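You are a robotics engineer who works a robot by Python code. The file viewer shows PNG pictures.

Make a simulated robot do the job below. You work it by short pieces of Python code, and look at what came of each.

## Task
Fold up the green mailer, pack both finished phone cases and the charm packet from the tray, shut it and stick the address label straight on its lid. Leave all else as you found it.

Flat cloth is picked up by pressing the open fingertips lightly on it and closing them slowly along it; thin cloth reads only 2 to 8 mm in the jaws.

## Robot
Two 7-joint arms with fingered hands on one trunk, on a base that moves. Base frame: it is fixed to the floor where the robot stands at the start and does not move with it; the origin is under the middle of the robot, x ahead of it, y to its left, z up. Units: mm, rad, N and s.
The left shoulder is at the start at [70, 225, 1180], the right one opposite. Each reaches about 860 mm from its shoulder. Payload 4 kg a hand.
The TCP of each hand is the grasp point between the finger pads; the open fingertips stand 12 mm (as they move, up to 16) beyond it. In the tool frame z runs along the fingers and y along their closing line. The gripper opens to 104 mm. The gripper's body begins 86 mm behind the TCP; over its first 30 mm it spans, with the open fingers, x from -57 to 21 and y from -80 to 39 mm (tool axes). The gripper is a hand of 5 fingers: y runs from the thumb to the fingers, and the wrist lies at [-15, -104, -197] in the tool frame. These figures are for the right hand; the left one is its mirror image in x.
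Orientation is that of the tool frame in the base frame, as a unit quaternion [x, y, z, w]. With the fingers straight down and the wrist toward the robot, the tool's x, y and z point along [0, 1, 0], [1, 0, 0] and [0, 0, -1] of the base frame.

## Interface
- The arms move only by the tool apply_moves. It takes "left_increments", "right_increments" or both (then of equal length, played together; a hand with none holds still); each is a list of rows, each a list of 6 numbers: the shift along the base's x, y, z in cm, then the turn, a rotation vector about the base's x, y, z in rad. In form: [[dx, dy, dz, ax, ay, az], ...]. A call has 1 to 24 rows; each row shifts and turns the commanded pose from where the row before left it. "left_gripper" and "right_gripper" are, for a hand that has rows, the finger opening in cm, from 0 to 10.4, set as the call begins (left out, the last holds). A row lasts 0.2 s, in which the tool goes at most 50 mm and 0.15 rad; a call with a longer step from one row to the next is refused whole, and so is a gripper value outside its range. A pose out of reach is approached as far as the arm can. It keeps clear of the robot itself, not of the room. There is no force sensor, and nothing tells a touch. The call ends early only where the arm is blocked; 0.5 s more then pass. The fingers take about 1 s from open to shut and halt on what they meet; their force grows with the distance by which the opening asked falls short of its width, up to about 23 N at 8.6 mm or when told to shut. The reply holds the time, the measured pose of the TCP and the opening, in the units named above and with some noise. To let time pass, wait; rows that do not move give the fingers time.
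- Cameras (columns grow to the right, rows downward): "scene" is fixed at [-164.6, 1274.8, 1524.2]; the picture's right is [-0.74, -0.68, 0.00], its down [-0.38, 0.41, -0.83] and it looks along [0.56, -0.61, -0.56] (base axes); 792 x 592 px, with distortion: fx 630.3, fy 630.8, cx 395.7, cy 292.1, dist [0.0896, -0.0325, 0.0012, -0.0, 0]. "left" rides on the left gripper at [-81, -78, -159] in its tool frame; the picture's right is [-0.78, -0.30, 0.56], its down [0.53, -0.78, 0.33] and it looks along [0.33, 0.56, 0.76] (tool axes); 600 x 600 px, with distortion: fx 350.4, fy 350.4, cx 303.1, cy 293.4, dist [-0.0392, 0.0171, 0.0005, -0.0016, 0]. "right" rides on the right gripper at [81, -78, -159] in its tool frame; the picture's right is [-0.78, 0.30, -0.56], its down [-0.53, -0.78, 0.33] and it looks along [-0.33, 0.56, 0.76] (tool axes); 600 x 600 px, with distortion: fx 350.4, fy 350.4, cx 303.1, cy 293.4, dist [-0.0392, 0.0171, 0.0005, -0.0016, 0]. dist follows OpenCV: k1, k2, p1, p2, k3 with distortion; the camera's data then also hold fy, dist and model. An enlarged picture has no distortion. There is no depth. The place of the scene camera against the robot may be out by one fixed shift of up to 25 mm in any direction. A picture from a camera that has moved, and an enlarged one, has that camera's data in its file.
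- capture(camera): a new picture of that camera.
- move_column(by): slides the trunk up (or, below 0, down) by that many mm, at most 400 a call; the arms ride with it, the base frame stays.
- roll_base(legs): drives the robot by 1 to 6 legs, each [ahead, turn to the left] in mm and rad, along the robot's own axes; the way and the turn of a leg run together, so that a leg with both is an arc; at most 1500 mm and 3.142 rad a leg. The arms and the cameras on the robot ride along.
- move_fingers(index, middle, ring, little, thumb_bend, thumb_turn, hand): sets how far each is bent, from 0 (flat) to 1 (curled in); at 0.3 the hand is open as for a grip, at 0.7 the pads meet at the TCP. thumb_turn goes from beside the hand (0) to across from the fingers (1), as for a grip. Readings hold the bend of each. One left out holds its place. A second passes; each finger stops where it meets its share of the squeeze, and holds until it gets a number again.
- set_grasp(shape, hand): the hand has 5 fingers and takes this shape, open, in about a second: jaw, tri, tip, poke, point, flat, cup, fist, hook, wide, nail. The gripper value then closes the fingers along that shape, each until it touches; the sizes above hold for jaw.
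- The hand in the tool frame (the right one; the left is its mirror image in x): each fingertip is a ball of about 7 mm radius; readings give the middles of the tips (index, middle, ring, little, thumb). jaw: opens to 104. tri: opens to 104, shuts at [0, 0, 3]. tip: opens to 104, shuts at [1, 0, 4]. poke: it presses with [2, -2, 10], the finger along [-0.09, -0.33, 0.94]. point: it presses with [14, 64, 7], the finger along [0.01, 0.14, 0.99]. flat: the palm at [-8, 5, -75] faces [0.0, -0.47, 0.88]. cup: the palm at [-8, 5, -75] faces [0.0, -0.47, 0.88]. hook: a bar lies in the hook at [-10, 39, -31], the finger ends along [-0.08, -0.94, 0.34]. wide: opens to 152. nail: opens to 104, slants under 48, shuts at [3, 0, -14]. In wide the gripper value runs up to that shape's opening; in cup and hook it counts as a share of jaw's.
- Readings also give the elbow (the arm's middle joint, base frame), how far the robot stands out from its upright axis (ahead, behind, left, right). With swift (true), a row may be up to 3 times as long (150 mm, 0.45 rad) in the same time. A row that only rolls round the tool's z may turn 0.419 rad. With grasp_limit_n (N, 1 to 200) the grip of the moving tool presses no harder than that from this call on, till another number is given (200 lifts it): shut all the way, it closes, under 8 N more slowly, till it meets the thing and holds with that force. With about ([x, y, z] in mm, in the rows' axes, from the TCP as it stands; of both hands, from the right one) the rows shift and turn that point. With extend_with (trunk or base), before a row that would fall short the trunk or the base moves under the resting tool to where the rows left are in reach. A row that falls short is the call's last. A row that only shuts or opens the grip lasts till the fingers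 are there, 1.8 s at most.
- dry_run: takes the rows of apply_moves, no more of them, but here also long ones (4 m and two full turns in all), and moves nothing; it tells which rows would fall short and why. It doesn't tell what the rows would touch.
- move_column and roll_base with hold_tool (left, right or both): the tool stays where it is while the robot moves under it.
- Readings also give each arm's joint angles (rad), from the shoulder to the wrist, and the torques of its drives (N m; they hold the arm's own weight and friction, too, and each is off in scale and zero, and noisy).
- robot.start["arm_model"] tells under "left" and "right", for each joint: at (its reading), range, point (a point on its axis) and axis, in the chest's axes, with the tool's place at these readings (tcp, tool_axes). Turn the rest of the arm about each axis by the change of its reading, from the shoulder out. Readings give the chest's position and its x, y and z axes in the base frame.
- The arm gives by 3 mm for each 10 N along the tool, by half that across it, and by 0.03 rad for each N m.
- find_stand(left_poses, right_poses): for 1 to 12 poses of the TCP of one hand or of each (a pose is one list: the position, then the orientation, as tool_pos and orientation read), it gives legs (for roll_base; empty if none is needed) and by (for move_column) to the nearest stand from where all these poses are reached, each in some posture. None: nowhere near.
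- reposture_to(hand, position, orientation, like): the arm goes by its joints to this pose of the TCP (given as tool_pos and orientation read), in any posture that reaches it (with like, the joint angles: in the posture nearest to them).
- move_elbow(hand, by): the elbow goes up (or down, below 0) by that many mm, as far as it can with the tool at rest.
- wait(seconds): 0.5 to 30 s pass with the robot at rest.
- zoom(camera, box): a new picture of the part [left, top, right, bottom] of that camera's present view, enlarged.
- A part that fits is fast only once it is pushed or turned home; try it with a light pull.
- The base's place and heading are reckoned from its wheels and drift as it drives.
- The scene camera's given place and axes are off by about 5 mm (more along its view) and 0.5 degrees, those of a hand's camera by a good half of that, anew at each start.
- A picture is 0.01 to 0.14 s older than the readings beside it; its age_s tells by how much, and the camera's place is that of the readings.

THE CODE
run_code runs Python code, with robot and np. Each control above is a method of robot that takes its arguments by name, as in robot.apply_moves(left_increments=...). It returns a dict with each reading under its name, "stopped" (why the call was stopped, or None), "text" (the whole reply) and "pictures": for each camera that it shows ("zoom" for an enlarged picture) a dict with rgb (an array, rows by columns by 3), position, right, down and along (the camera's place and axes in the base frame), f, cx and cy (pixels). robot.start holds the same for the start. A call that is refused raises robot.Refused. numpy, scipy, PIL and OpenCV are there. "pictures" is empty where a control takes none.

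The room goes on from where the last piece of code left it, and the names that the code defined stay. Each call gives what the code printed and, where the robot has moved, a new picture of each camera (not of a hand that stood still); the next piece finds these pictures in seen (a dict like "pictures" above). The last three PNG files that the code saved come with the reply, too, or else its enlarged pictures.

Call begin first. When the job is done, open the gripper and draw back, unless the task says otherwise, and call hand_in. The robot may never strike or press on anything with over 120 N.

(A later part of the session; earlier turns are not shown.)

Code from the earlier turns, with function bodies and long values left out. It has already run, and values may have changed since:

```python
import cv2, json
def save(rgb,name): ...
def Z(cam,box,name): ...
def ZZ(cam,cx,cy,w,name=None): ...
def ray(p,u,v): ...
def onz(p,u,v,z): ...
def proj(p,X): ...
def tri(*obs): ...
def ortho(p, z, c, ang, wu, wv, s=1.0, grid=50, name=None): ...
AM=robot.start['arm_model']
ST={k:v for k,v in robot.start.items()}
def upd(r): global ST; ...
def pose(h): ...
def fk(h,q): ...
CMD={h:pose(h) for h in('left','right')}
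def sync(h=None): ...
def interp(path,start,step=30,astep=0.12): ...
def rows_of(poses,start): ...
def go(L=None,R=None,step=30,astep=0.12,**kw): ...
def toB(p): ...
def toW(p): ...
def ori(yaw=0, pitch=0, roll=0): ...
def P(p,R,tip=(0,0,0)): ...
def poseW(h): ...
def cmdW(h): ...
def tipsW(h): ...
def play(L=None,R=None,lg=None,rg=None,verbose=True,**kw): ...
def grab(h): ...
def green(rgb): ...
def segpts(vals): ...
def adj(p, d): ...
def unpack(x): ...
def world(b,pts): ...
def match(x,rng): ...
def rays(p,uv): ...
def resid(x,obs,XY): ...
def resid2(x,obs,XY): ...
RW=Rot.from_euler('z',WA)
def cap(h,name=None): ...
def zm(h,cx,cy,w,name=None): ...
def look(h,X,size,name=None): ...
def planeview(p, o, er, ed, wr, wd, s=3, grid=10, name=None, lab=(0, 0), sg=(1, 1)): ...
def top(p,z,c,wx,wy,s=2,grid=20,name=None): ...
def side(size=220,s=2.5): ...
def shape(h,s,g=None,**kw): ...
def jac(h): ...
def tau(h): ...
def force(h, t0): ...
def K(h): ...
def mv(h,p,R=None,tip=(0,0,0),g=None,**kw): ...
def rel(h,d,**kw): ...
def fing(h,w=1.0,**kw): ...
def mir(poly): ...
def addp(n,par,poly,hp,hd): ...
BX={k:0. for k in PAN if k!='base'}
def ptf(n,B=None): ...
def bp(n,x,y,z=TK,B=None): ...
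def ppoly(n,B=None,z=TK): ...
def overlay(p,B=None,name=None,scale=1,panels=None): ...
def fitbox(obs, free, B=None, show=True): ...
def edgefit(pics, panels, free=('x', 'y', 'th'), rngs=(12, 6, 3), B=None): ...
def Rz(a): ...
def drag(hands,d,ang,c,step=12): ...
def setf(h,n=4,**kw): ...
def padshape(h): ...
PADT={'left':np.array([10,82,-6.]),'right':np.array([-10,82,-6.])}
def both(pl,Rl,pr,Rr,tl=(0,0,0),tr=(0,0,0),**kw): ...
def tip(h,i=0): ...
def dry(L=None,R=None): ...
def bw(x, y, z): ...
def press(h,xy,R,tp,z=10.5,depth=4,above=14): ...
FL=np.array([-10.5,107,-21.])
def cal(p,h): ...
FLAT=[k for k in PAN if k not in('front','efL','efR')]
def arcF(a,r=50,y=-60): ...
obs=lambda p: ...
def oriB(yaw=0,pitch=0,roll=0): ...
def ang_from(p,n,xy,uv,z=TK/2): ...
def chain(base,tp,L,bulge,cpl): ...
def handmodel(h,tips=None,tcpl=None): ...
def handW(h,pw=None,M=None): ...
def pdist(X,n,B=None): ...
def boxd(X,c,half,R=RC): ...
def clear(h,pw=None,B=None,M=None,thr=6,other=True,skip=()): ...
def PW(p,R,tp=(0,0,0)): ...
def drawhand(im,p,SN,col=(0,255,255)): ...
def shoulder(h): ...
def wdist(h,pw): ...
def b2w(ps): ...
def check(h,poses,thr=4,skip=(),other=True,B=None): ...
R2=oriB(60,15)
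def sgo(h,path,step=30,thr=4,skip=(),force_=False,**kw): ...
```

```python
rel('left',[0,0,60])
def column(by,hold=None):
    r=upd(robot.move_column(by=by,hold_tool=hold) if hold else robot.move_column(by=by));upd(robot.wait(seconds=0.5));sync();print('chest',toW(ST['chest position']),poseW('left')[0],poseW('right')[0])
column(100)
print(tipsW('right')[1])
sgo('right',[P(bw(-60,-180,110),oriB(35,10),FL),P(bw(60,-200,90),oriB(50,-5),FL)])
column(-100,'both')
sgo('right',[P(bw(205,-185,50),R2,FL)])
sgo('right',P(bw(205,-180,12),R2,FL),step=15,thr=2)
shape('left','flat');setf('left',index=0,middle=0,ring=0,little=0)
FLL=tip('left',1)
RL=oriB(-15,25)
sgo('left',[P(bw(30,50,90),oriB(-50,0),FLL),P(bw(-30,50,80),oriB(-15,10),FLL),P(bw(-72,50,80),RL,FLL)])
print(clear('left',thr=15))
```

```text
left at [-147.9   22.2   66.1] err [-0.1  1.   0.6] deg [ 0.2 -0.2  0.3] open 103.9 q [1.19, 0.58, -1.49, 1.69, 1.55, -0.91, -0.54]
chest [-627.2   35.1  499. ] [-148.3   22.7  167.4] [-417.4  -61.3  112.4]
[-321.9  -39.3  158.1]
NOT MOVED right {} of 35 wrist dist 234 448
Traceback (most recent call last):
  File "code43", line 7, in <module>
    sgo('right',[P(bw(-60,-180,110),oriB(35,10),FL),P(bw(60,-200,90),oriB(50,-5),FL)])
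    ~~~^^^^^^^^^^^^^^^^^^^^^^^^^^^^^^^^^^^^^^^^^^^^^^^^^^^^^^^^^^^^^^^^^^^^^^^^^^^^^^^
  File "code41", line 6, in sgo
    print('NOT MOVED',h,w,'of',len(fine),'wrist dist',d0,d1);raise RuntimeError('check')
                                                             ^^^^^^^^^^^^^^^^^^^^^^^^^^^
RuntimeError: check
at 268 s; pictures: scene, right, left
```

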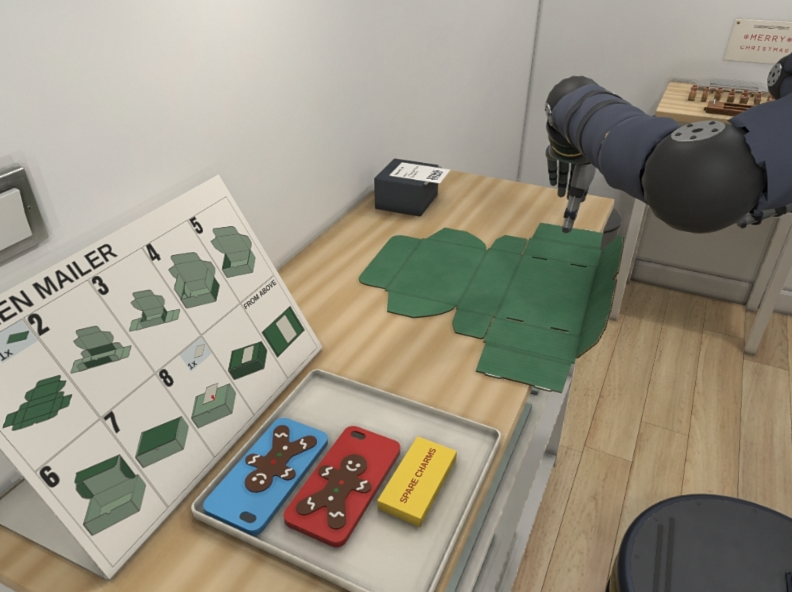

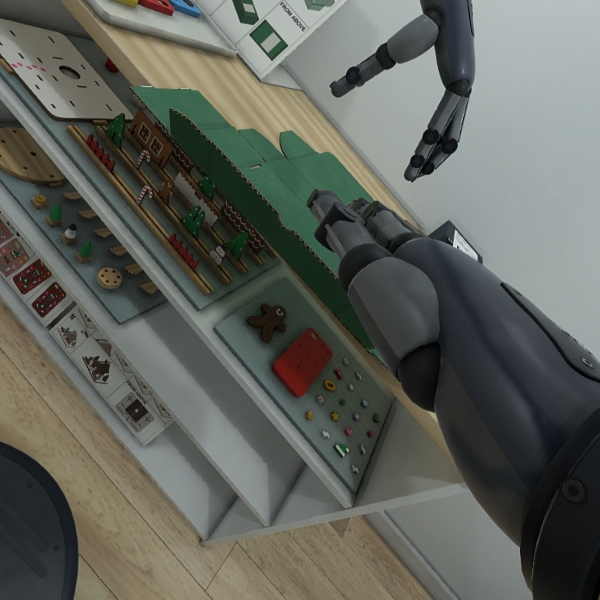

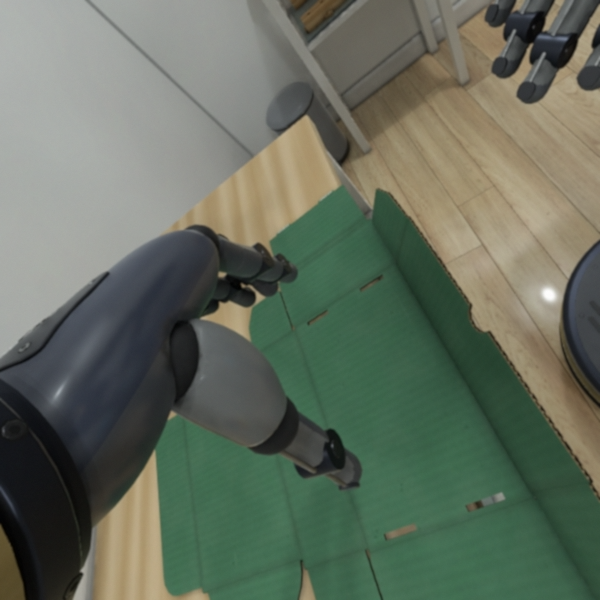

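```python
rel('right',[0,0,-45])
sgo('right',[P(bw(-60,-180,100),oriB(35,10),FL),P(bw(60,-200,90),oriB(50,-5),FL)])
column(-80,'both')
sgo('right',[P(bw(205,-185,50),R2,FL)])
sgo('right',P(bw(205,-180,12),R2,FL),step=15,thr=2)
shape('left','flat');setf('left',index=0,middle=0,ring=0,little=0)
FLL=tip('left',1)
RL=oriB(-15,25)
sgo('left',[P(bw(30,50,90),oriB(-50,0),FLL),P(bw(-30,50,80),oriB(-15,10),FLL),P(bw(-72,50,80),RL,FLL)])
print(clear('left',thr=15))
```

```text
right at [-416.5  -61.4   66.2] err [ 0.9 -0.1 -1.2] deg [-0. -0.  0.] open 38.5 q [0.46, 0.79, -2.04, 2.36, -0.8, -1.45, 1.6]
right at [-158.9 -260.5   76.5] err [-0.7 -0.6 -1.9] deg [ 0.2 -0.2 -0.2] open 38.5 q [1.67, 0.94, -2.45, 1.73, 1.77, -0.22, -0.37]
chest [-627.2   34.1  423.9] [-147.9   21.8  166.7] [-159.  -260.2   76.2]
right at [   6.  -252.7    3.7] err [-0.8 -0.7  1.7] deg [-0.2  0.2  0.2] open 38.5 q [1.08, 0.67, -1.48, 0.82, 2.47, -0.82, -1.54]
right at [   7.5 -248.4  -35.8] err [ 0.6 -1.4  0.2] deg [-0.2  0.2  0.2] open 38.5 q [0.99, 0.57, -1.36, 0.64, 2.42, -0.87, -1.63]
left [0.0, 0.0, 0.0, 0.03, 0.7, 0.0] [[-11.5, 95.9, -25.0], [11.4, 105.6, -18.7], [32.8, 97.4, -23.9], [54.2, 73.1, -32.8], [-40.5, 56.9, -46.9]]
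left at [-293.4   80.    19.1] err [-1.2 -1.3  0.7] deg [-0.4 -0.3 -0.5] open 39.4 q [0.38, 0.73, -1.62, 2.29, -0.75, -1.37, 1.51]
{}
at 285 s; pictures: scene, right, left
```

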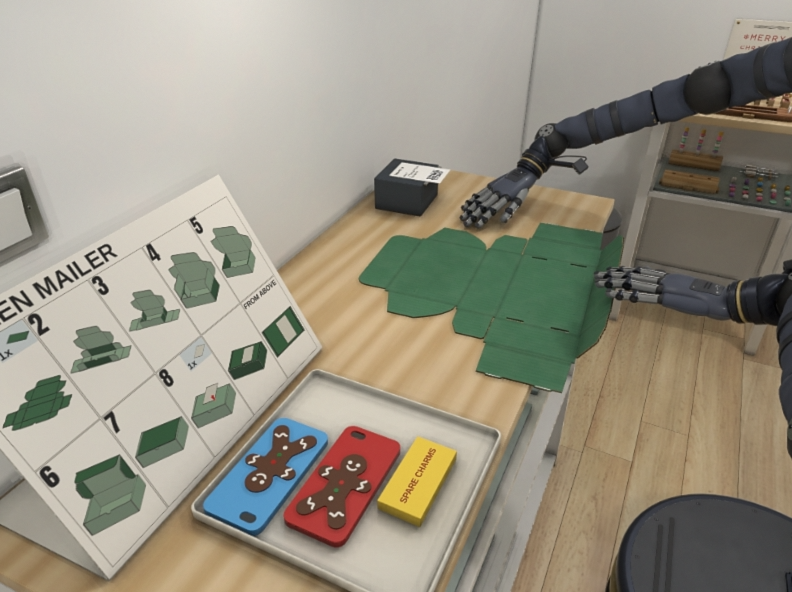

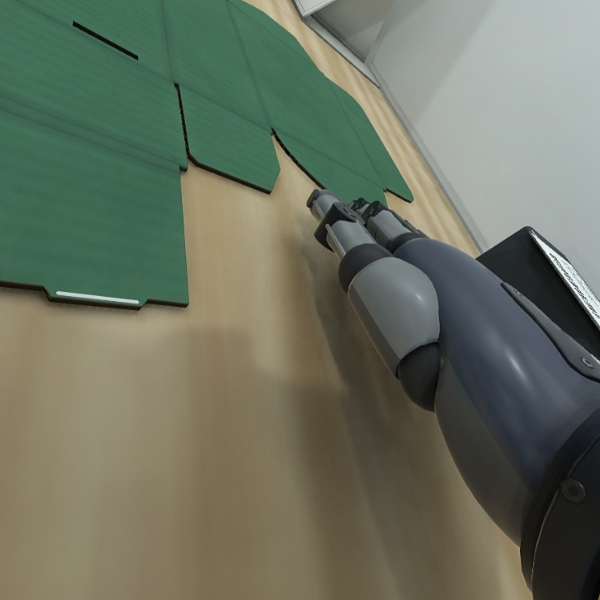

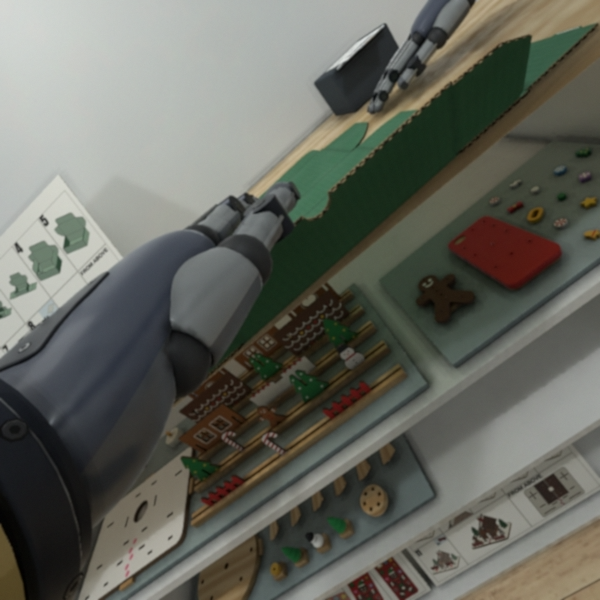

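```python
for z in(70,66,62): print(z,clear('left',PW(bw(-72,50,z),RL,FLL),thr=15))
go(L=[P(bw(-72,50,66),RL,FLL),P(bw(-83,50,48),RL,FLL)],step=3)
pl=look('left',bw(200,-140,25),200,'a.png');pr=cap('right')
B=dict(BX);B['ry']=-10;B['z']=6;overlay(pr,B,'b.png');
```

```text
70 {'front': ('rng2', 7.2), 'efL': ('lit3', 11.5)}
66 {'front': ('rng2', 3.2), 'efL': ('lit3', 8.2)}
62 {'front': ('rng2', -0.8), 'efL': ('lit3', 4.9)}
left at [-303.3   82.3  -12.8] err [-0.   0.7  0.8] deg [-0.4 -0.3 -0.5] open 39.3 q [0.34, 0.72, -1.66, 2.2, -0.82, -1.34, 1.58]
at 288 s; pictures: scene, left, a.png, b.png
```

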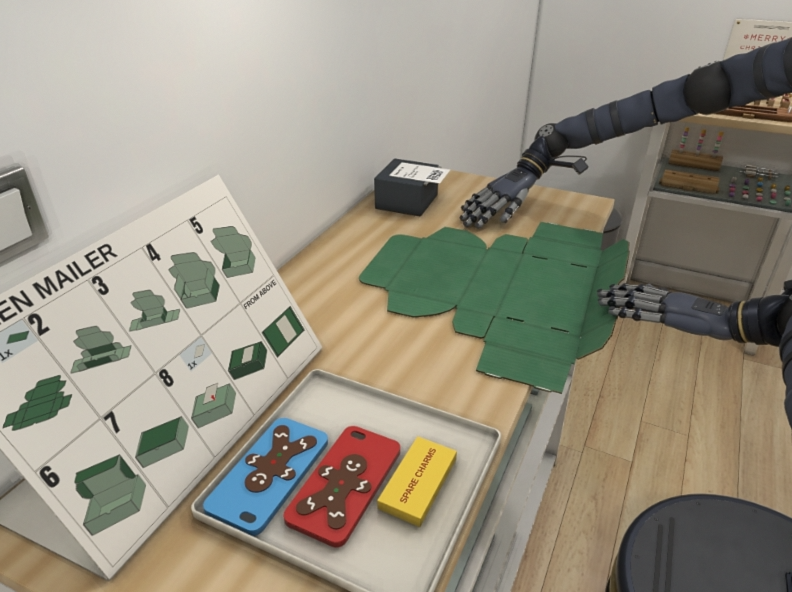

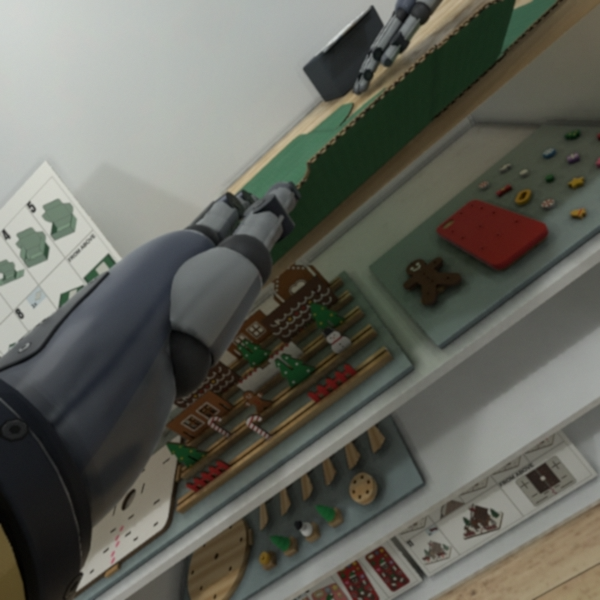

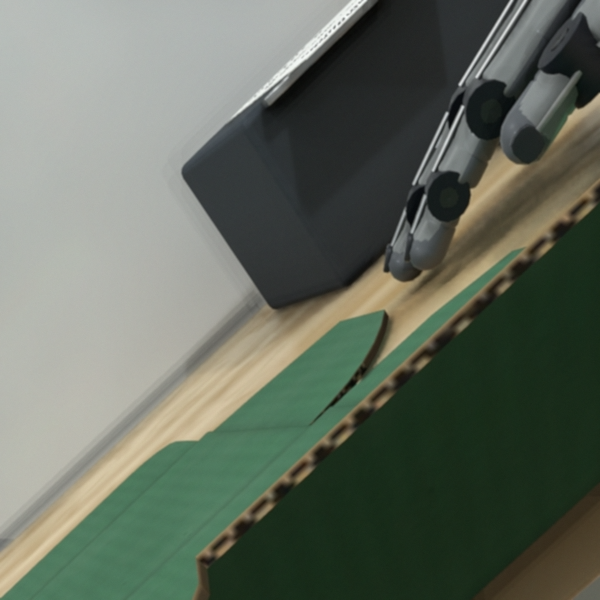

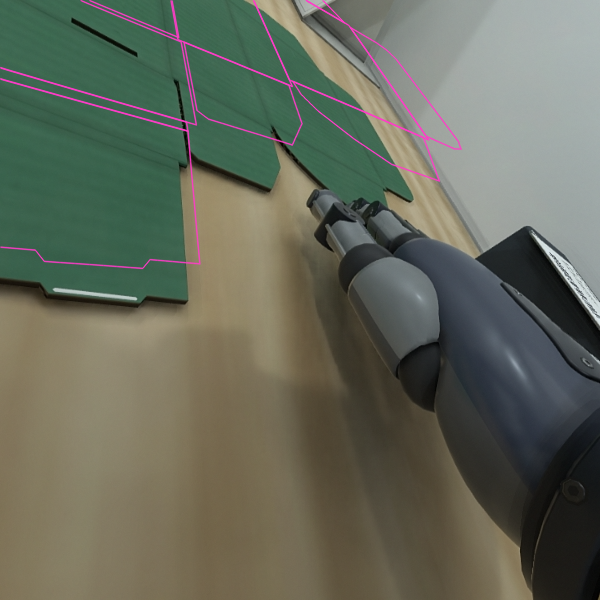

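```python
ps1=look('scene',bw(-60,0,20),330);B=dict(BX);B['front']=42
im1=overlay(ps1,B,panels=['front','base','efL','sL'])
go(L=[P(bw(-72,50,80),RL,FLL)],step=8)
ps2=look('scene',bw(-60,0,20),330)
im2=overlay(ps2,BX,panels=['front','base','efL','sL'])
save(np.hstack([im1,im2]),'a.png')
```

```text
left at [-293.5   81.3   18.1] err [-1.2 -0.1 -0.3] deg [-0.3 -0.3 -0.4] open 40.1 q [0.37, 0.73, -1.62, 2.29, -0.74, -1.37, 1.5]
at 290 s; pictures: scene, left, a.png
```

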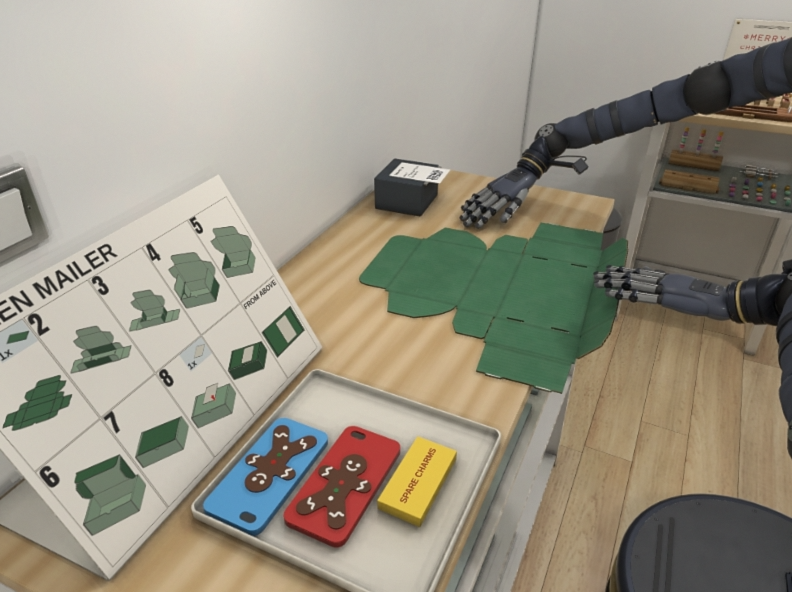

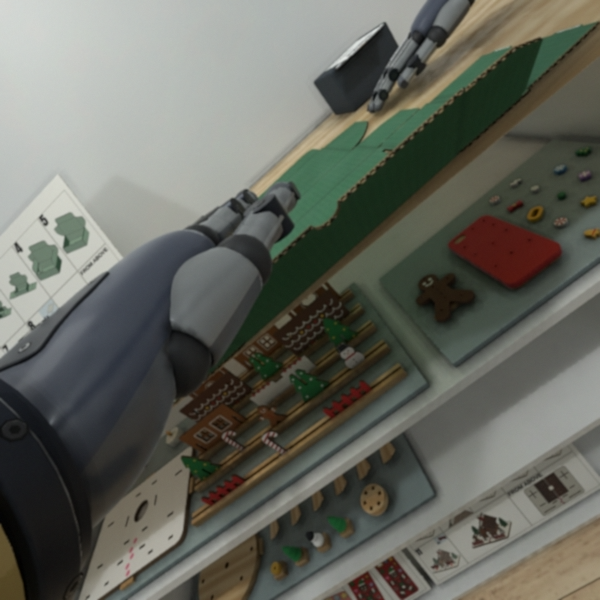

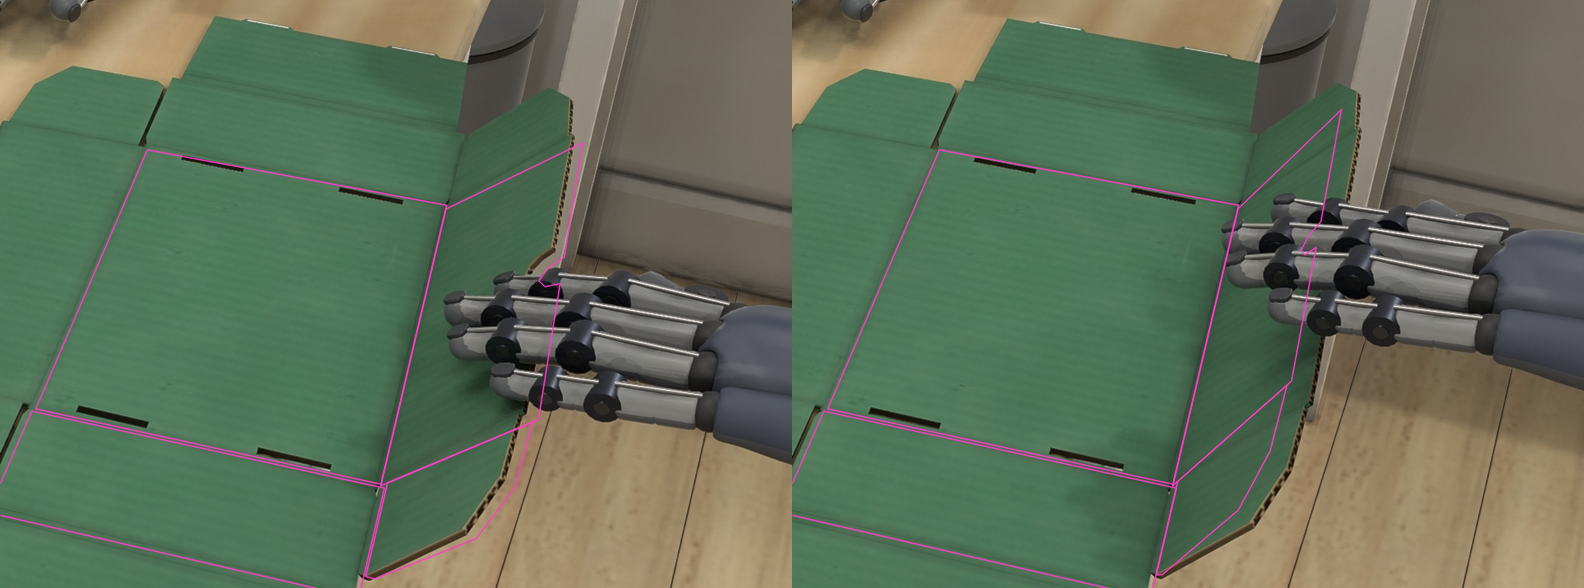

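```python
BX['front']=48
go(L=[P(bw(-80,50,55),RL,FLL)],step=8)
ims=[]
for x_,z in[(-85,45),(-90,38),(-95,30)]:
    go(L=[P(bw(x_,50,z),RL,FLL)],step=3,verbose=False)
    ims.append(cv2.resize(look('scene',bw(90,0,20),560)['rgb'],None,fx=.7,fy=.7))
save(np.hstack(ims),'a.png')
```

```text
left at [-301.    80.5   -5.8] err [-0.7 -1.   0.8] deg [-0.4 -0.3 -0.5] open 38.9 q [0.35, 0.72, -1.66, 2.21, -0.81, -1.35, 1.57]
at 295 s; pictures: scene, left, a.png
```

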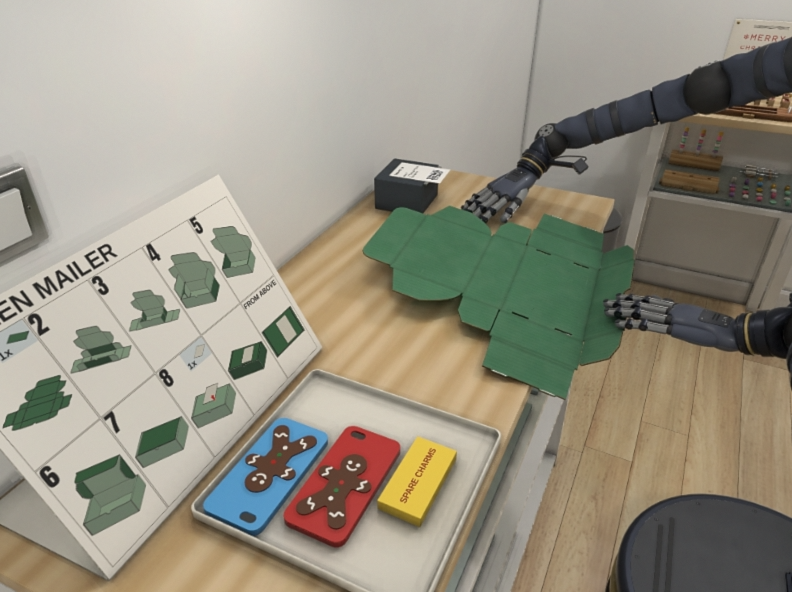

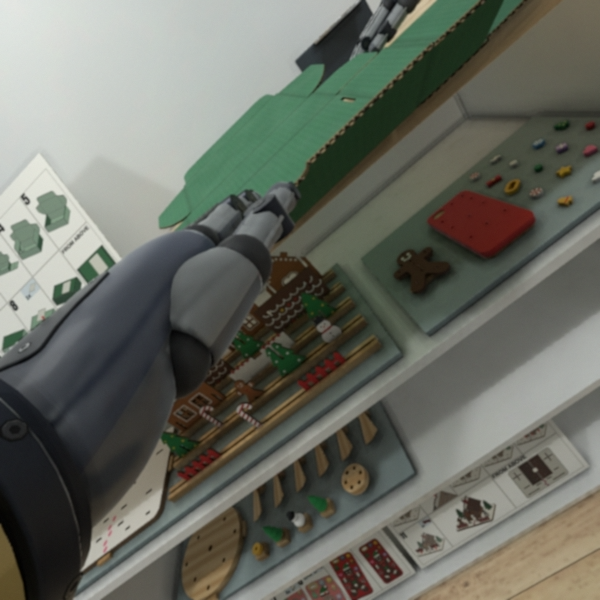

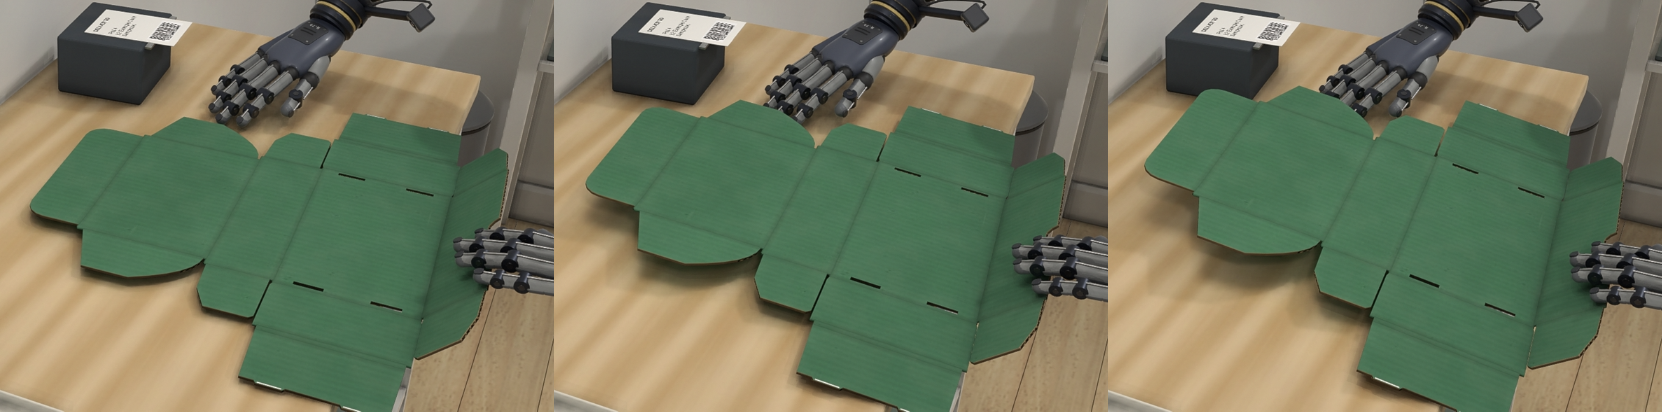

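```python
B=dict(BX);B.update(ry=-10,z=6.5,back=-2,front=44)
ps=look('scene',bw(90,0,20),560);pr=cap('right')
edgefit([ps,pr],FLAT,free=('x','y','z','th','rx','ry','back'),B=B,rngs=(20,12,6,3))
print(bp('flR',200,-160,0,B),bp('ebR',100,-174,0,B),bp('flR',240,-160,0,B))
overlay(pr,B,'a.png')
for y in(-150,-135,-120,-110): print(y,clear('right',PW(bw(212,y,12),R2,FL),B,thr=15))
```

```text
{'x': -136.9, 'y': 13.8, 'z': 5.5, 'th': -0.9, 'rx': -0.9, 'ry': -11.2, 'back': -0.9} n 97 rms 0.34
[  56.7 -149.2   44.8] [ -41.9 -161.6   27.2] [  96.1 -149.8   51.9]
-150 {'flR': ('idx2', 10.6), 'table': ('mid3', 2.2)}
-135 {'ebR': ('th3', 10.2), 'flR': ('idx2', 2.8), 'table': ('mid3', 2.2)}
-120 {'ebR': ('th3', 5.7), 'flR': ('idx1', -4.2), 'table': ('mid3', 2.2)}
-110 {'ebR': ('th2', 2.0), 'flR': ('idx1', -6.9), 'table': ('mid3', 2.2)}
at 295 s; pictures: a.png
```

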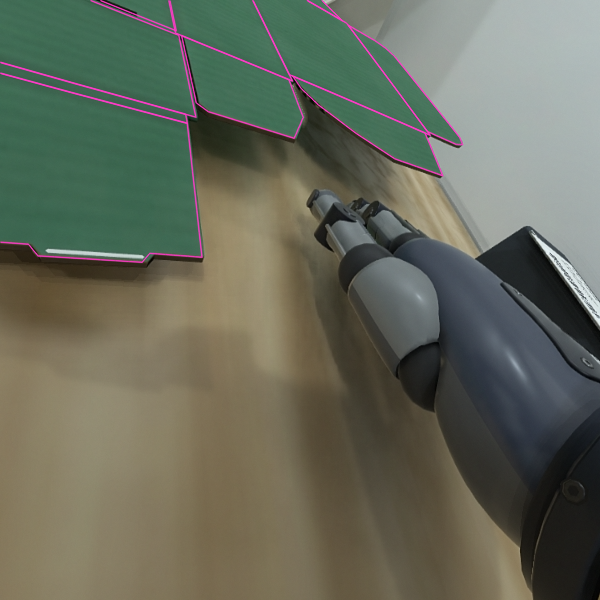

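```python
R2=oriB(60,21)
sgo('right',[P(bw(210,-165,12.5),R2,FL),P(bw(212,-122,12.5),R2,FL)],step=10,skip=('flR','lid','ebR'),thr=1)
go(L=[P(bw(-90,50,38),RL,FLL),P(bw(-82,50,52),RL,FLL),P(bw(-75,50,85),RL,FLL)],step=5)
setf('left',index=.18,middle=.1,ring=.18)
B=dict(BX);B.update(back=10,front=48)
ps=look('scene',bw(90,0,20),560);pr=cap('right')
edgefit([ps,pr],[k for k in FLAT if k!='flR'],free=('x','y','z','th','rx','ry','back','lid'),B=B,rngs=(20,12,6,3))
overlay(ps,B,'a.png')
for pit in(0,-10,-15):
  for a,l in[(0,0),(100,10),(120,10)]:
    B2=dict(BX);B2.update(back=a,lid=l);print(pit,a,clear('left',PW(bw(25,0,10),oriB(-10,pit),PADT['left']),B2,thr=15,other=False))
```

```text
right at [  17.9 -184.7  -45.1] err [-0.2 -0.2  0.4] deg [-0.1  0.2  0.1] open 38.5 q [0.91, 0.46, -1.19, 0.61, 2.36, -0.84, -1.68]
left at [-295.8   81.9   23.6] err [-0.5  0.5  0.2] deg [-0.3 -0.3 -0.4] open 38.9 q [0.37, 0.74, -1.62, 2.31, -0.75, -1.39, 1.5]
left [0.17, 0.1, 0.18, 0.0, 0.72, 0.06] [[-8.2, 76.3, -5.7], [10.9, 92.4, -7.9], [29.0, 76.1, -6.4], [54.7, 76.0, -35.8], [-40.5, 56.9, -46.9]]
{'x': -139.5, 'y': 16.5, 'z': 4.9, 'th': -0.2, 'rx': -0.9, 'ry': -9.6, 'back': -3.6, 'lid': 1.9} n 84 rms 0.41
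0 0 {'base': ('idx3', -1.1), 'table': ('idx3', 2.1)}
0 100 {'base': ('idx3', -1.1), 'table': ('idx3', 2.1)}
0 120 {'base': ('idx3', -1.1), 'back': ('lit3', 8.4), 'lid': ('lit3', 11.8), 'table': ('idx3', 2.1)}
-10 0 {'base': ('mid3', -0.7), 'table': ('mid3', 2.5)}
-10 100 {'base': ('mid3', -0.7), 'table': ('mid3', 2.5)}
-10 120 {'base': ('mid3', -0.7), 'back': ('lit3', 3.6), 'lid': ('palm', 3.5), 'tuck': ('wrist', -14.0), 'table': ('mid3', 2.5)}
-15 0 {'base': ('mid3', -1.7), 'table': ('mid3', 1.5)}
-15 100 {'base': ('mid3', -1.7), 'table': ('mid3', 1.5)}
-15 120 {'base': ('mid3', -1.7), 'back': ('lit3', 1.3), 'lid': ('palm', -3.5), 'tuck': ('wrist', -30.1), 'table': ('mid3', 1.5)}
at 302 s; pictures: scene, right, left, a.png
```

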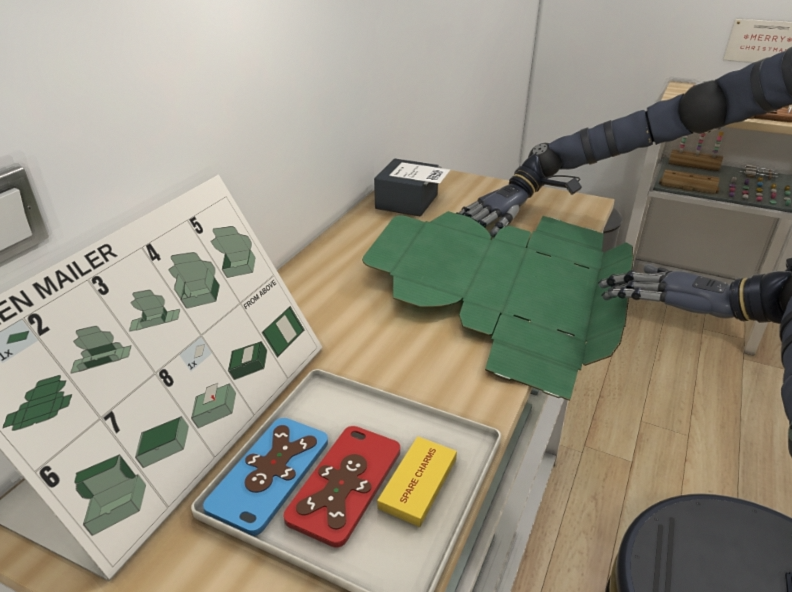

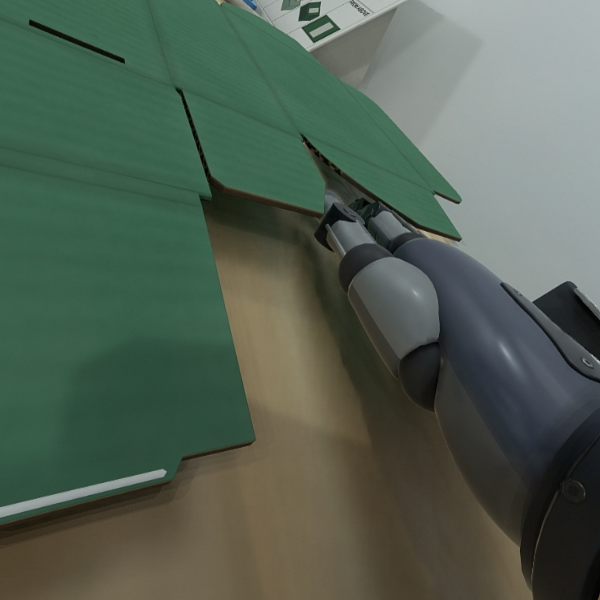

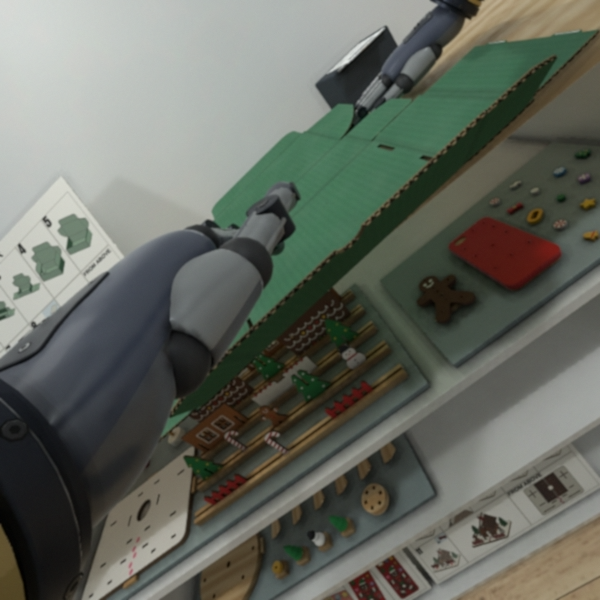

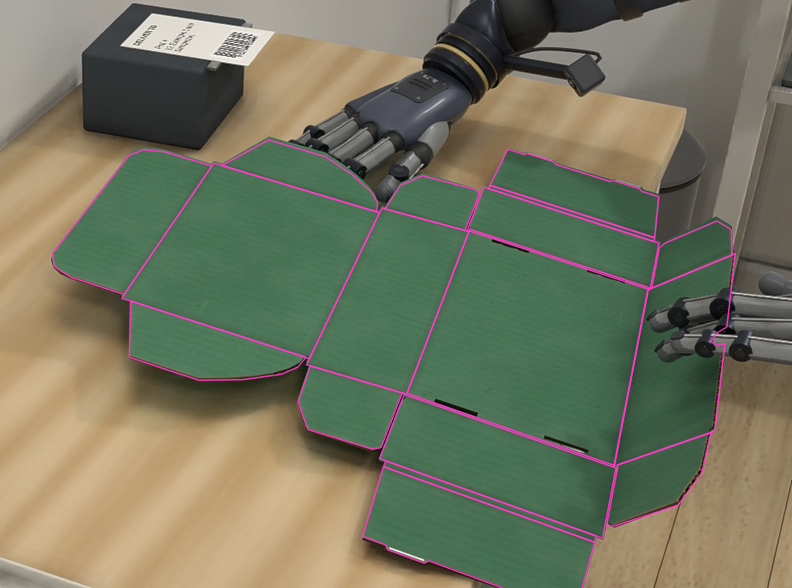

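```python
BX.update(x=-139.5,y=16.5,th=-0.2,front=48)
sgo('right',[P(bw(228,-118,14),R2,FL)],step=6,skip=('flR','lid','ebR'),thr=1)
RH=oriB(-10,0)
sgo('left',[P(bw(0,15,85),oriB(-10,10),PADT['left']),P(bw(28,15,35),RH,PADT['left'])])
t0=tau('left');mv('left',bw(28,15,0),RH,PADT['left'],step=4);print(tipsW('left')[:,2],force('left',t0))
B=dict(BX);B.update(back=12,lid=5)
ps=look('scene',bw(90,0,20),560);pr=cap('right')
edgefit([ps,pr],[k for k in FLAT if k!='flR'],free=('x','y','th','back','lid'),B=B,rngs=(20,12,6,3))
BX.update(B)
def solve_touch(h,p0,dirn,R,tp,B,panels,M=None,gap=0,lo=-60,hi=60):
    # shift the hand from p0 along dirn (toward the panel) until it touches
    M=M or handmodel(h);S,N=M;last=None
    for s in np.arange(lo,hi,1.0):
        X=R.apply(S[:,:3]-tp)+p0+s*dirn
        D=np.array([pdist(X,n,B)-S[:,3] for n in panels]);i,j=np.unravel_index(D.argmin(),D.shape)
        if D[i,j]<=gap: return p0+(s-(gap-D[i,j]))*dirn,(panels[i],str(N[j]))
    return p0,None
path=[];M=handmodel('right')
for a in range(20,71,5):
    f=min(1,(a-15)/55);B=dict(BX);B.update(back=a,lid=10,flR=8)
    R=oriB(60+25*f,np.interp(a,[15,35,60,70],[21,34,34,30]))
    R_,t_=ptf('lid',B);p0=bp('lid',np.interp(a,[15,70],[225,205]),np.interp(a,[15,35],[-112,-85]),-8,B)
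    p,who=solve_touch('right',p0,R_[:,2],R,FL,B,['lid','flR','ebR'],M)
    pw=PW(p,R,FL);print(a,p,who,round(wdist('right',pw)),clear('right',pw,B,M,thr=5,skip=('lid','flR')))
    path.append(P(p,R,FL))
dry(R=path)
```

```text
right at [  32.2 -176.7  -42.9] err [ 1.1 -1.   1.1] deg [-0.1  0.2  0.1] open 38.6 q [0.94, 0.39, -1.18, 0.5, 2.36, -0.87, -1.7]
left at [-195.2   36.4   30.1] err [-1.3  0.3  1.1] deg [-0.1 -0.3 -0.2] open 41.2 q [0.63, 0.45, -1.26, 2.05, 0.14, -1.54, 1.2]
left at [-193.2   37.2   -0.9] err [0.7 1.2 5.1] deg [-0.5 -1.7 -0. ] open 41.5 q [0.59, 0.46, -1.3, 1.99, 0.06, -1.45, 1.23]
[ 7.2  9.8  6.6 37.  47.9] [ 4.1 -3.9  7.3]
{'x': -132.5, 'y': 22.3, 'th': 4.7, 'back': 10.7, 'lid': 36.3} n 56 rms 0.41
20 [104.3 -63.8  31.4] ('flR', 'idx1') 668 {}
25 [ 99.9 -57.4  43. ] ('flR', 'th3') 674 {}
30 [ 95.3 -51.   53.6] ('flR', 'th3') 680 {}
35 [ 89.9 -44.7  63.9] ('flR', 'th3') 686 {}
40 [ 85.1 -45.1  73.2] ('flR', 'th3') 687 {}
45 [ 79.4 -45.6  82.5] ('flR', 'th3') 687 {}
50 [ 72.6 -46.1  91.6] ('flR', 'th3') 687 {}
55 [ 64.7 -46.8 100.4] ('flR', 'th3') 686 {}
60 [ 55.7 -47.5 108.8] ('flR', 'th3') 685 {}
65 [ 46.1 -48.3 116.3] ('flR', 'th3') 679 {}
70 [ 35.1 -49.2 123.2] ('flR', 'th3') 672 {}
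['right hand would fall short: row 1, 2, 3, 4, 5, 6, 7, 8, 9, 10, 11 (row 1: the arm is stretched; short by 31.0 mm and 0.087 rad; the last pose is in reach with the trunk moved by -100.0 mm; with extend_with the robot looks for a place from which the rows are in reach)']
at 308 s; pictures: scene, right, left, 366_zoom.png
```

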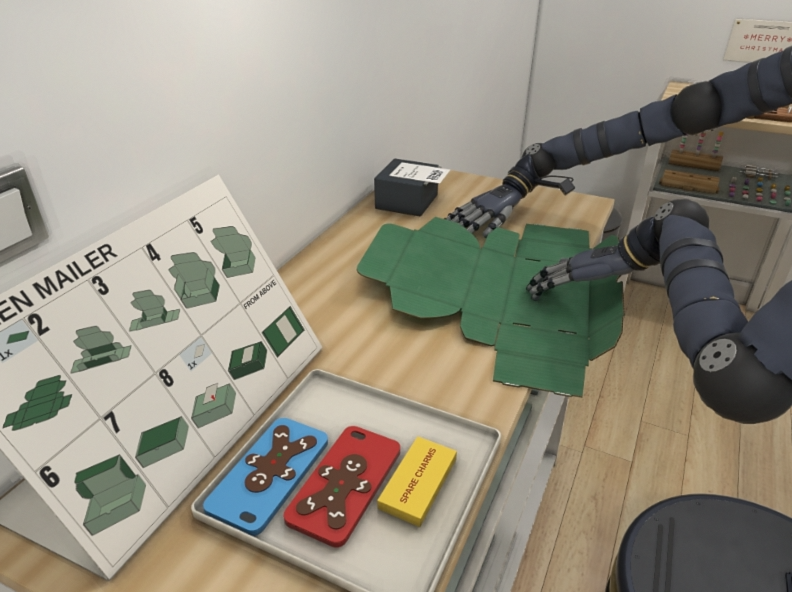

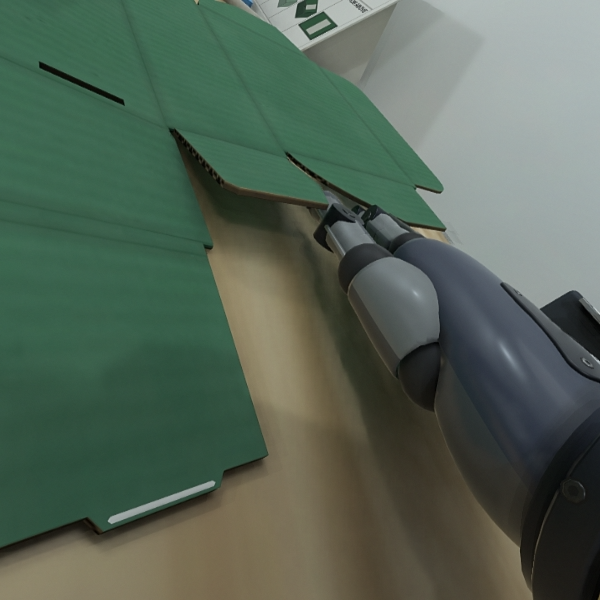

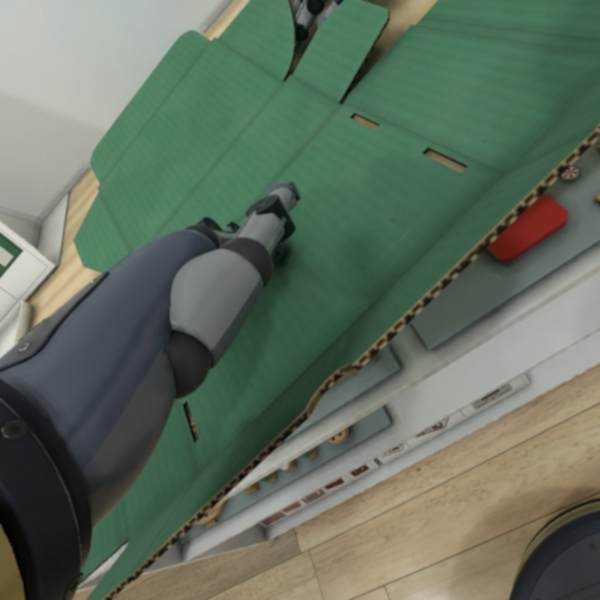

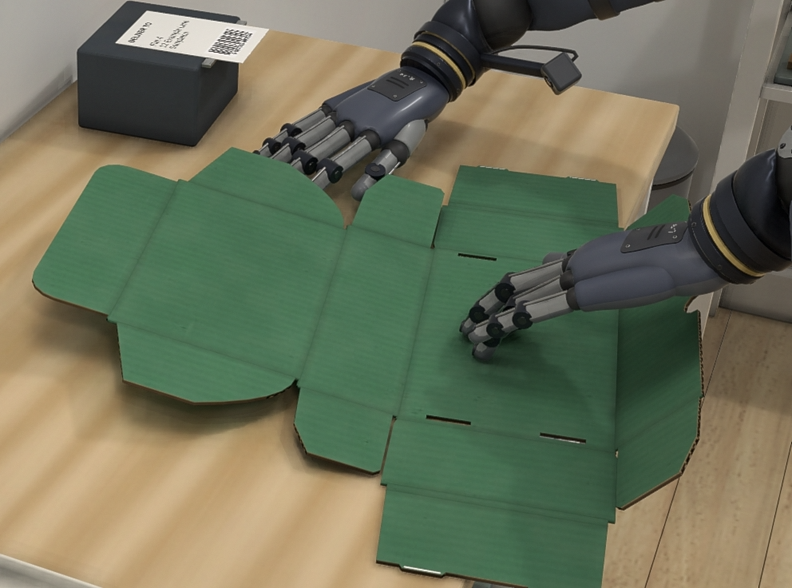

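```python
cl,cr=CMD['left'],CMD['right']
column(-130,'both')
go(L=cl,R=cr,step=3)
ps=look('scene',bw(90,0,20),560);pr=cap('right')
BX.update(lid=4,back=10)
edgefit([ps,pr],[k for k in FLAT if k!='flR'],free=('x','y','th','back','lid'),rngs=(8,4,3));overlay(ps,name='a.png')
path=[];M=handmodel('right')
for a in range(15,71,5):
    f=min(1,(a-15)/55);B=dict(BX);B.update(back=a,lid=10,flR=8)
    R=ori(60+25*f,np.interp(a,[15,35,60,70],[23,32,32,28]))
    R_,t_=ptf('lid',B);p0=bp('lid',np.interp(a,[15,40,70],[222,215,215]),np.interp(a,[15,35],[-125,-112]),-8,B)
    p,who=solve_touch('right',p0,R_[:,2],R,FL,B,['lid','flR','ebR'],M)
    pw=PW(p,R,FL);print(a,p,who,round(wdist('right',pw)),clear('right',pw,B,M,thr=5,skip=('lid','flR')))
    path.append(P(p,R,FL))
print(tipsW('right')[1]);dry(R=path)
```

```text
chest [-626.8   35.7  291.7] [-192.1   35.7   -0.2] [  29.6 -175.9  -44.2]
left at [-196.2   36.3   -2.4] err [-2.3  0.2  3.6] deg [ 0.1 -1.2  0.3] open 40.9 q [0.77, 0.41, -1.16, 2.21, 0.3, -1.8, 1.17]
right at [  32.3 -175.3  -42.3] err [1.2 0.4 1.7] deg [ 0.2 -0.1  0.1] open 38.7 q [1.11, 0.66, -1.32, 1.03, 2.27, -0.75, -1.28]
{'x': -131.3, 'y': 20.8, 'th': 5.3, 'back': 12.4, 'lid': 1.7} n 92 rms 0.38
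15 [109.5 -82.5  16. ] ('flR', 'idx1') 600 {}
20 [106.6 -79.5  28.6] ('flR', 'idx1') 605 {}
25 [102.3 -76.6  41.4] ('flR', 'idx1') 609 {}
30 [ 98.  -73.7  52.6] ('flR', 'th3') 614 {}
35 [ 93.7 -70.9  62.6] ('flR', 'th3') 619 {}
40 [ 89.5 -71.3  72. ] ('flR', 'th3') 623 {}
45 [ 85.1 -71.7  82.6] ('flR', 'th3') 626 {}
50 [ 79.4 -72.2  93.4] ('flR', 'th3') 628 {}
55 [ 72.3 -72.8 104. ] ('flR', 'th3') 629 {}
60 [ 63.7 -73.6 114.2] ('flR', 'th3') 630 {}
65 [ 54.2 -74.5 123.8] ('flR', 'th3') 627 {}
70 [ 43.  -75.6 132.8] ('flR', 'th3') 624 {}
[  89.3 -102.8   14.7]
['every row is in reach']
at 312 s; pictures: scene, a.png
```

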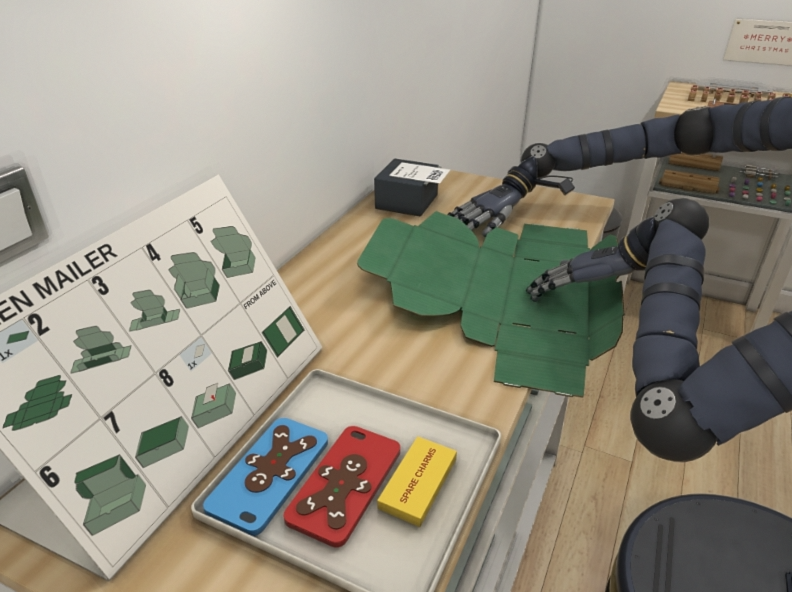

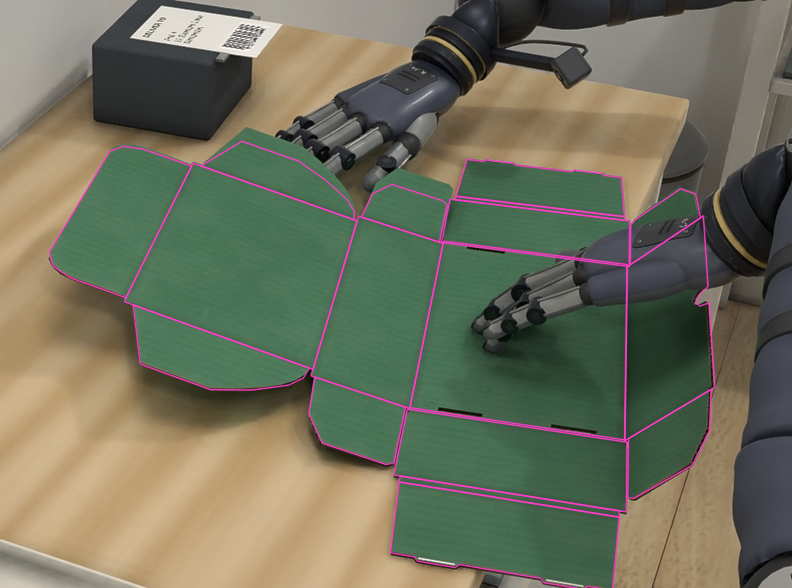

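```python
rel('left',[0,0,-3])
def need(h,pw,B,n,M=None):
    M=M or handmodel(h);S,N=handW(h,pw,M);B=dict(B)
    for a in range(60,-1,-2):
        B[n]=a
        if (pdist(S[:,:3],n,B)-S[:,3]).min()<0: return a
    return 0
path=[];M=handmodel('right');As=list(range(16,73,4))
for a in As:
    f=min(1,(a-15)/55);B=dict(BX);B.update(back=a,lid=np.interp(a,[15,30],[3,10]))
    R=ori(60+25*f,np.interp(a,[15,35,60,70],[23,33,33,28]))
    R_,t_=ptf('lid',B);p0=bp('lid',np.interp(a,[15,40,70],[225,212,212]),np.interp(a,[15,30],[-125,-85]),-8,B)
    p,who=solve_touch('right',p0,R_[:,2],R,FL,dict(B,flR=16),['lid','flR'] if a<28 else ['lid'],M)
    pw=PW(p,R,FL);print(a,p,who,round(wdist('right',pw)),need('right',pw,B,'flR',M),need('right',pw,B,'ebR',M),clear('right',pw,B,M,thr=5,skip=('lid','flR')))
    path.append(P(p,R,FL))
dry(R=path)
go(R=path[:9],step=12)
```

```text
left at [-194.1   35.7   -2.9] err [-0.2 -0.4  6.1] deg [ 0.2 -1.8  0.1] open 40.9 q [0.77, 0.41, -1.16, 2.2, 0.28, -1.79, 1.17]
16 [106.9 -80.   18.8] ('flR', 'idx1') 599 16 0 {}
20 [104.  -69.6  28.4] ('flR', 'idx1') 601 16 0 {}
24 [100.6 -59.2  38.1] ('flR', 'idx1') 603 16 0 {}
28 [ 93.1 -49.2  52.4] ('lid', 'idx2') 600 60 0 {}
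32 [ 89.  -44.2  60.2] ('lid', 'idx2') 604 60 0 {}
36 [ 82.5 -44.8  69.3] ('lid', 'idx2') 605 60 0 {}
40 [ 75.6 -45.4  77.7] ('lid', 'idx2') 604 60 0 {}
44 [ 70.4 -45.9  86.5] ('lid', 'idx2') 605 60 0 {}
48 [ 64.3 -46.5  95. ] ('lid', 'idx2') 605 58 0 {}
52 [ 57.4 -47.1 103.2] ('lid', 'idx2') 605 56 0 {}
56 [ 49.6 -47.8 111.1] ('lid', 'idx2') 604 54 0 {}
60 [ 41.  -48.6 118.4] ('lid', 'idx2') 603 54 0 {}
64 [ 31.8 -49.5 125.1] ('lid', 'idx2') 599 54 0 {}
68 [ 22.  -50.4 131.2] ('lid', 'idx2') 595 60 0 {}
72 [ 12.2 -51.3 136.4] ('lid', 'idx3') 588 50 0 {}
['every row is in reach']
right at [  33.6 -119.    19.6] err [-0.3  0.4  0.5] deg [ 0.1  0.3 -0.1] open 39.6 q [1.14, 0.5, -1.16, 0.8, 2.42, -1.1, -1.53]
at 316 s; pictures: scene, right
```

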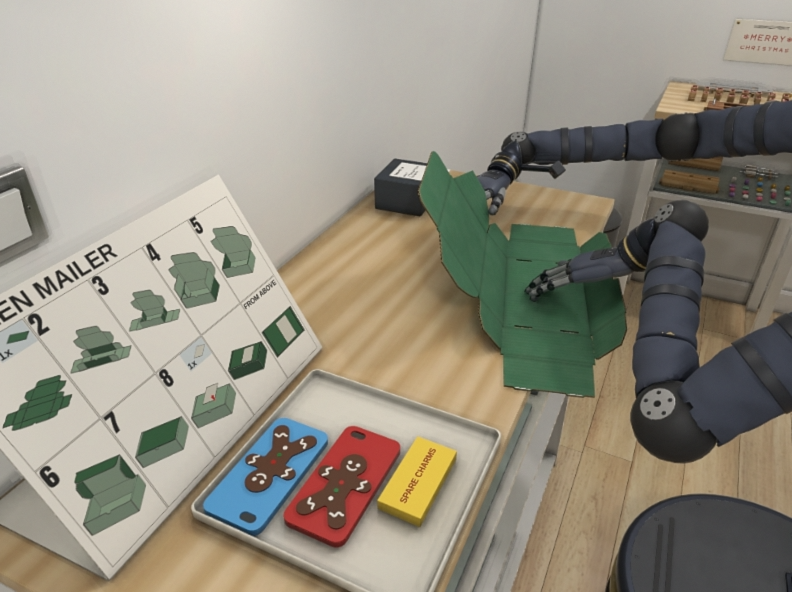

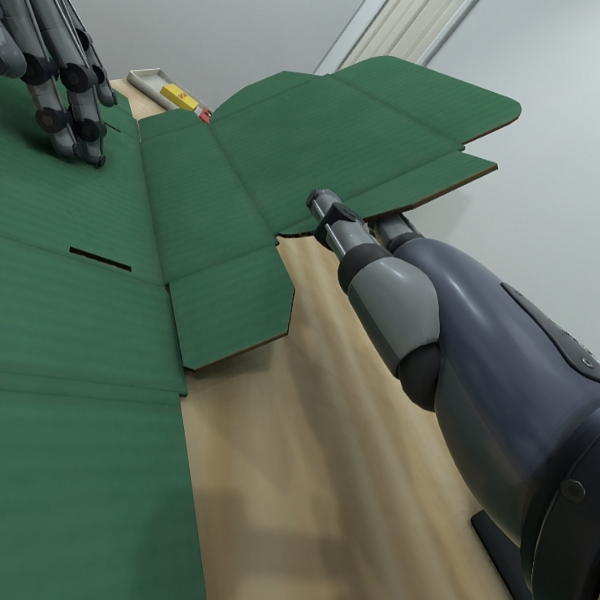

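```python
pr=cap('right');ps=look('scene',bw(50,0,70),560);pl=cap('left')
ob=[(pr,'base',(68.5,-110.5),(166,284)),(pr,'sR',(70,-181),(186,395)),(pr,'base',(68.5,110.5),(139,141)),(pr,'lid',(136.5,-102),(279,234)),(pr,'lid',(136.5,102),(211,122)),(pr,'lid',(270.5,-102),(464,149)),(pr,'flR',(243,-160.5),(497,166)),(pr,'lid',(270.5,102),(330,74)),(pr,'base',(-22,-104),(70,247)),(pr,'base',(22,-104),(71,247)),(pr,'base',(51,-108),(131,271))]
ob.pop(8)
BX.update(back=50,lid=12,flR=20,th=9)
fitbox(ob,['x','y','th','back','lid','flR'])
edgefit([ps,pl,pr],['sL','iL','sR','iR'],rngs=(6,3))
overlay(pr,name='a.png');overlay(ps,name='b.png');print(clear('right'))
```

```text
{'x': -124.2, 'y': 20.5, 'th': 9.9, 'back': 50.0, 'lid': 5.9, 'flR': 24.1} res [0.3 1.3 1.5 2.2 3.2 2.4 2.4 0.4 1.  0.9]
{'x': -126.3, 'y': 23.4, 'th': 10.0} n 42 rms 0.25
{'lid': ('idx3', -3.5), 'flR': ('idx2', -4.7)}
at 317 s; pictures: a.png, b.png
```

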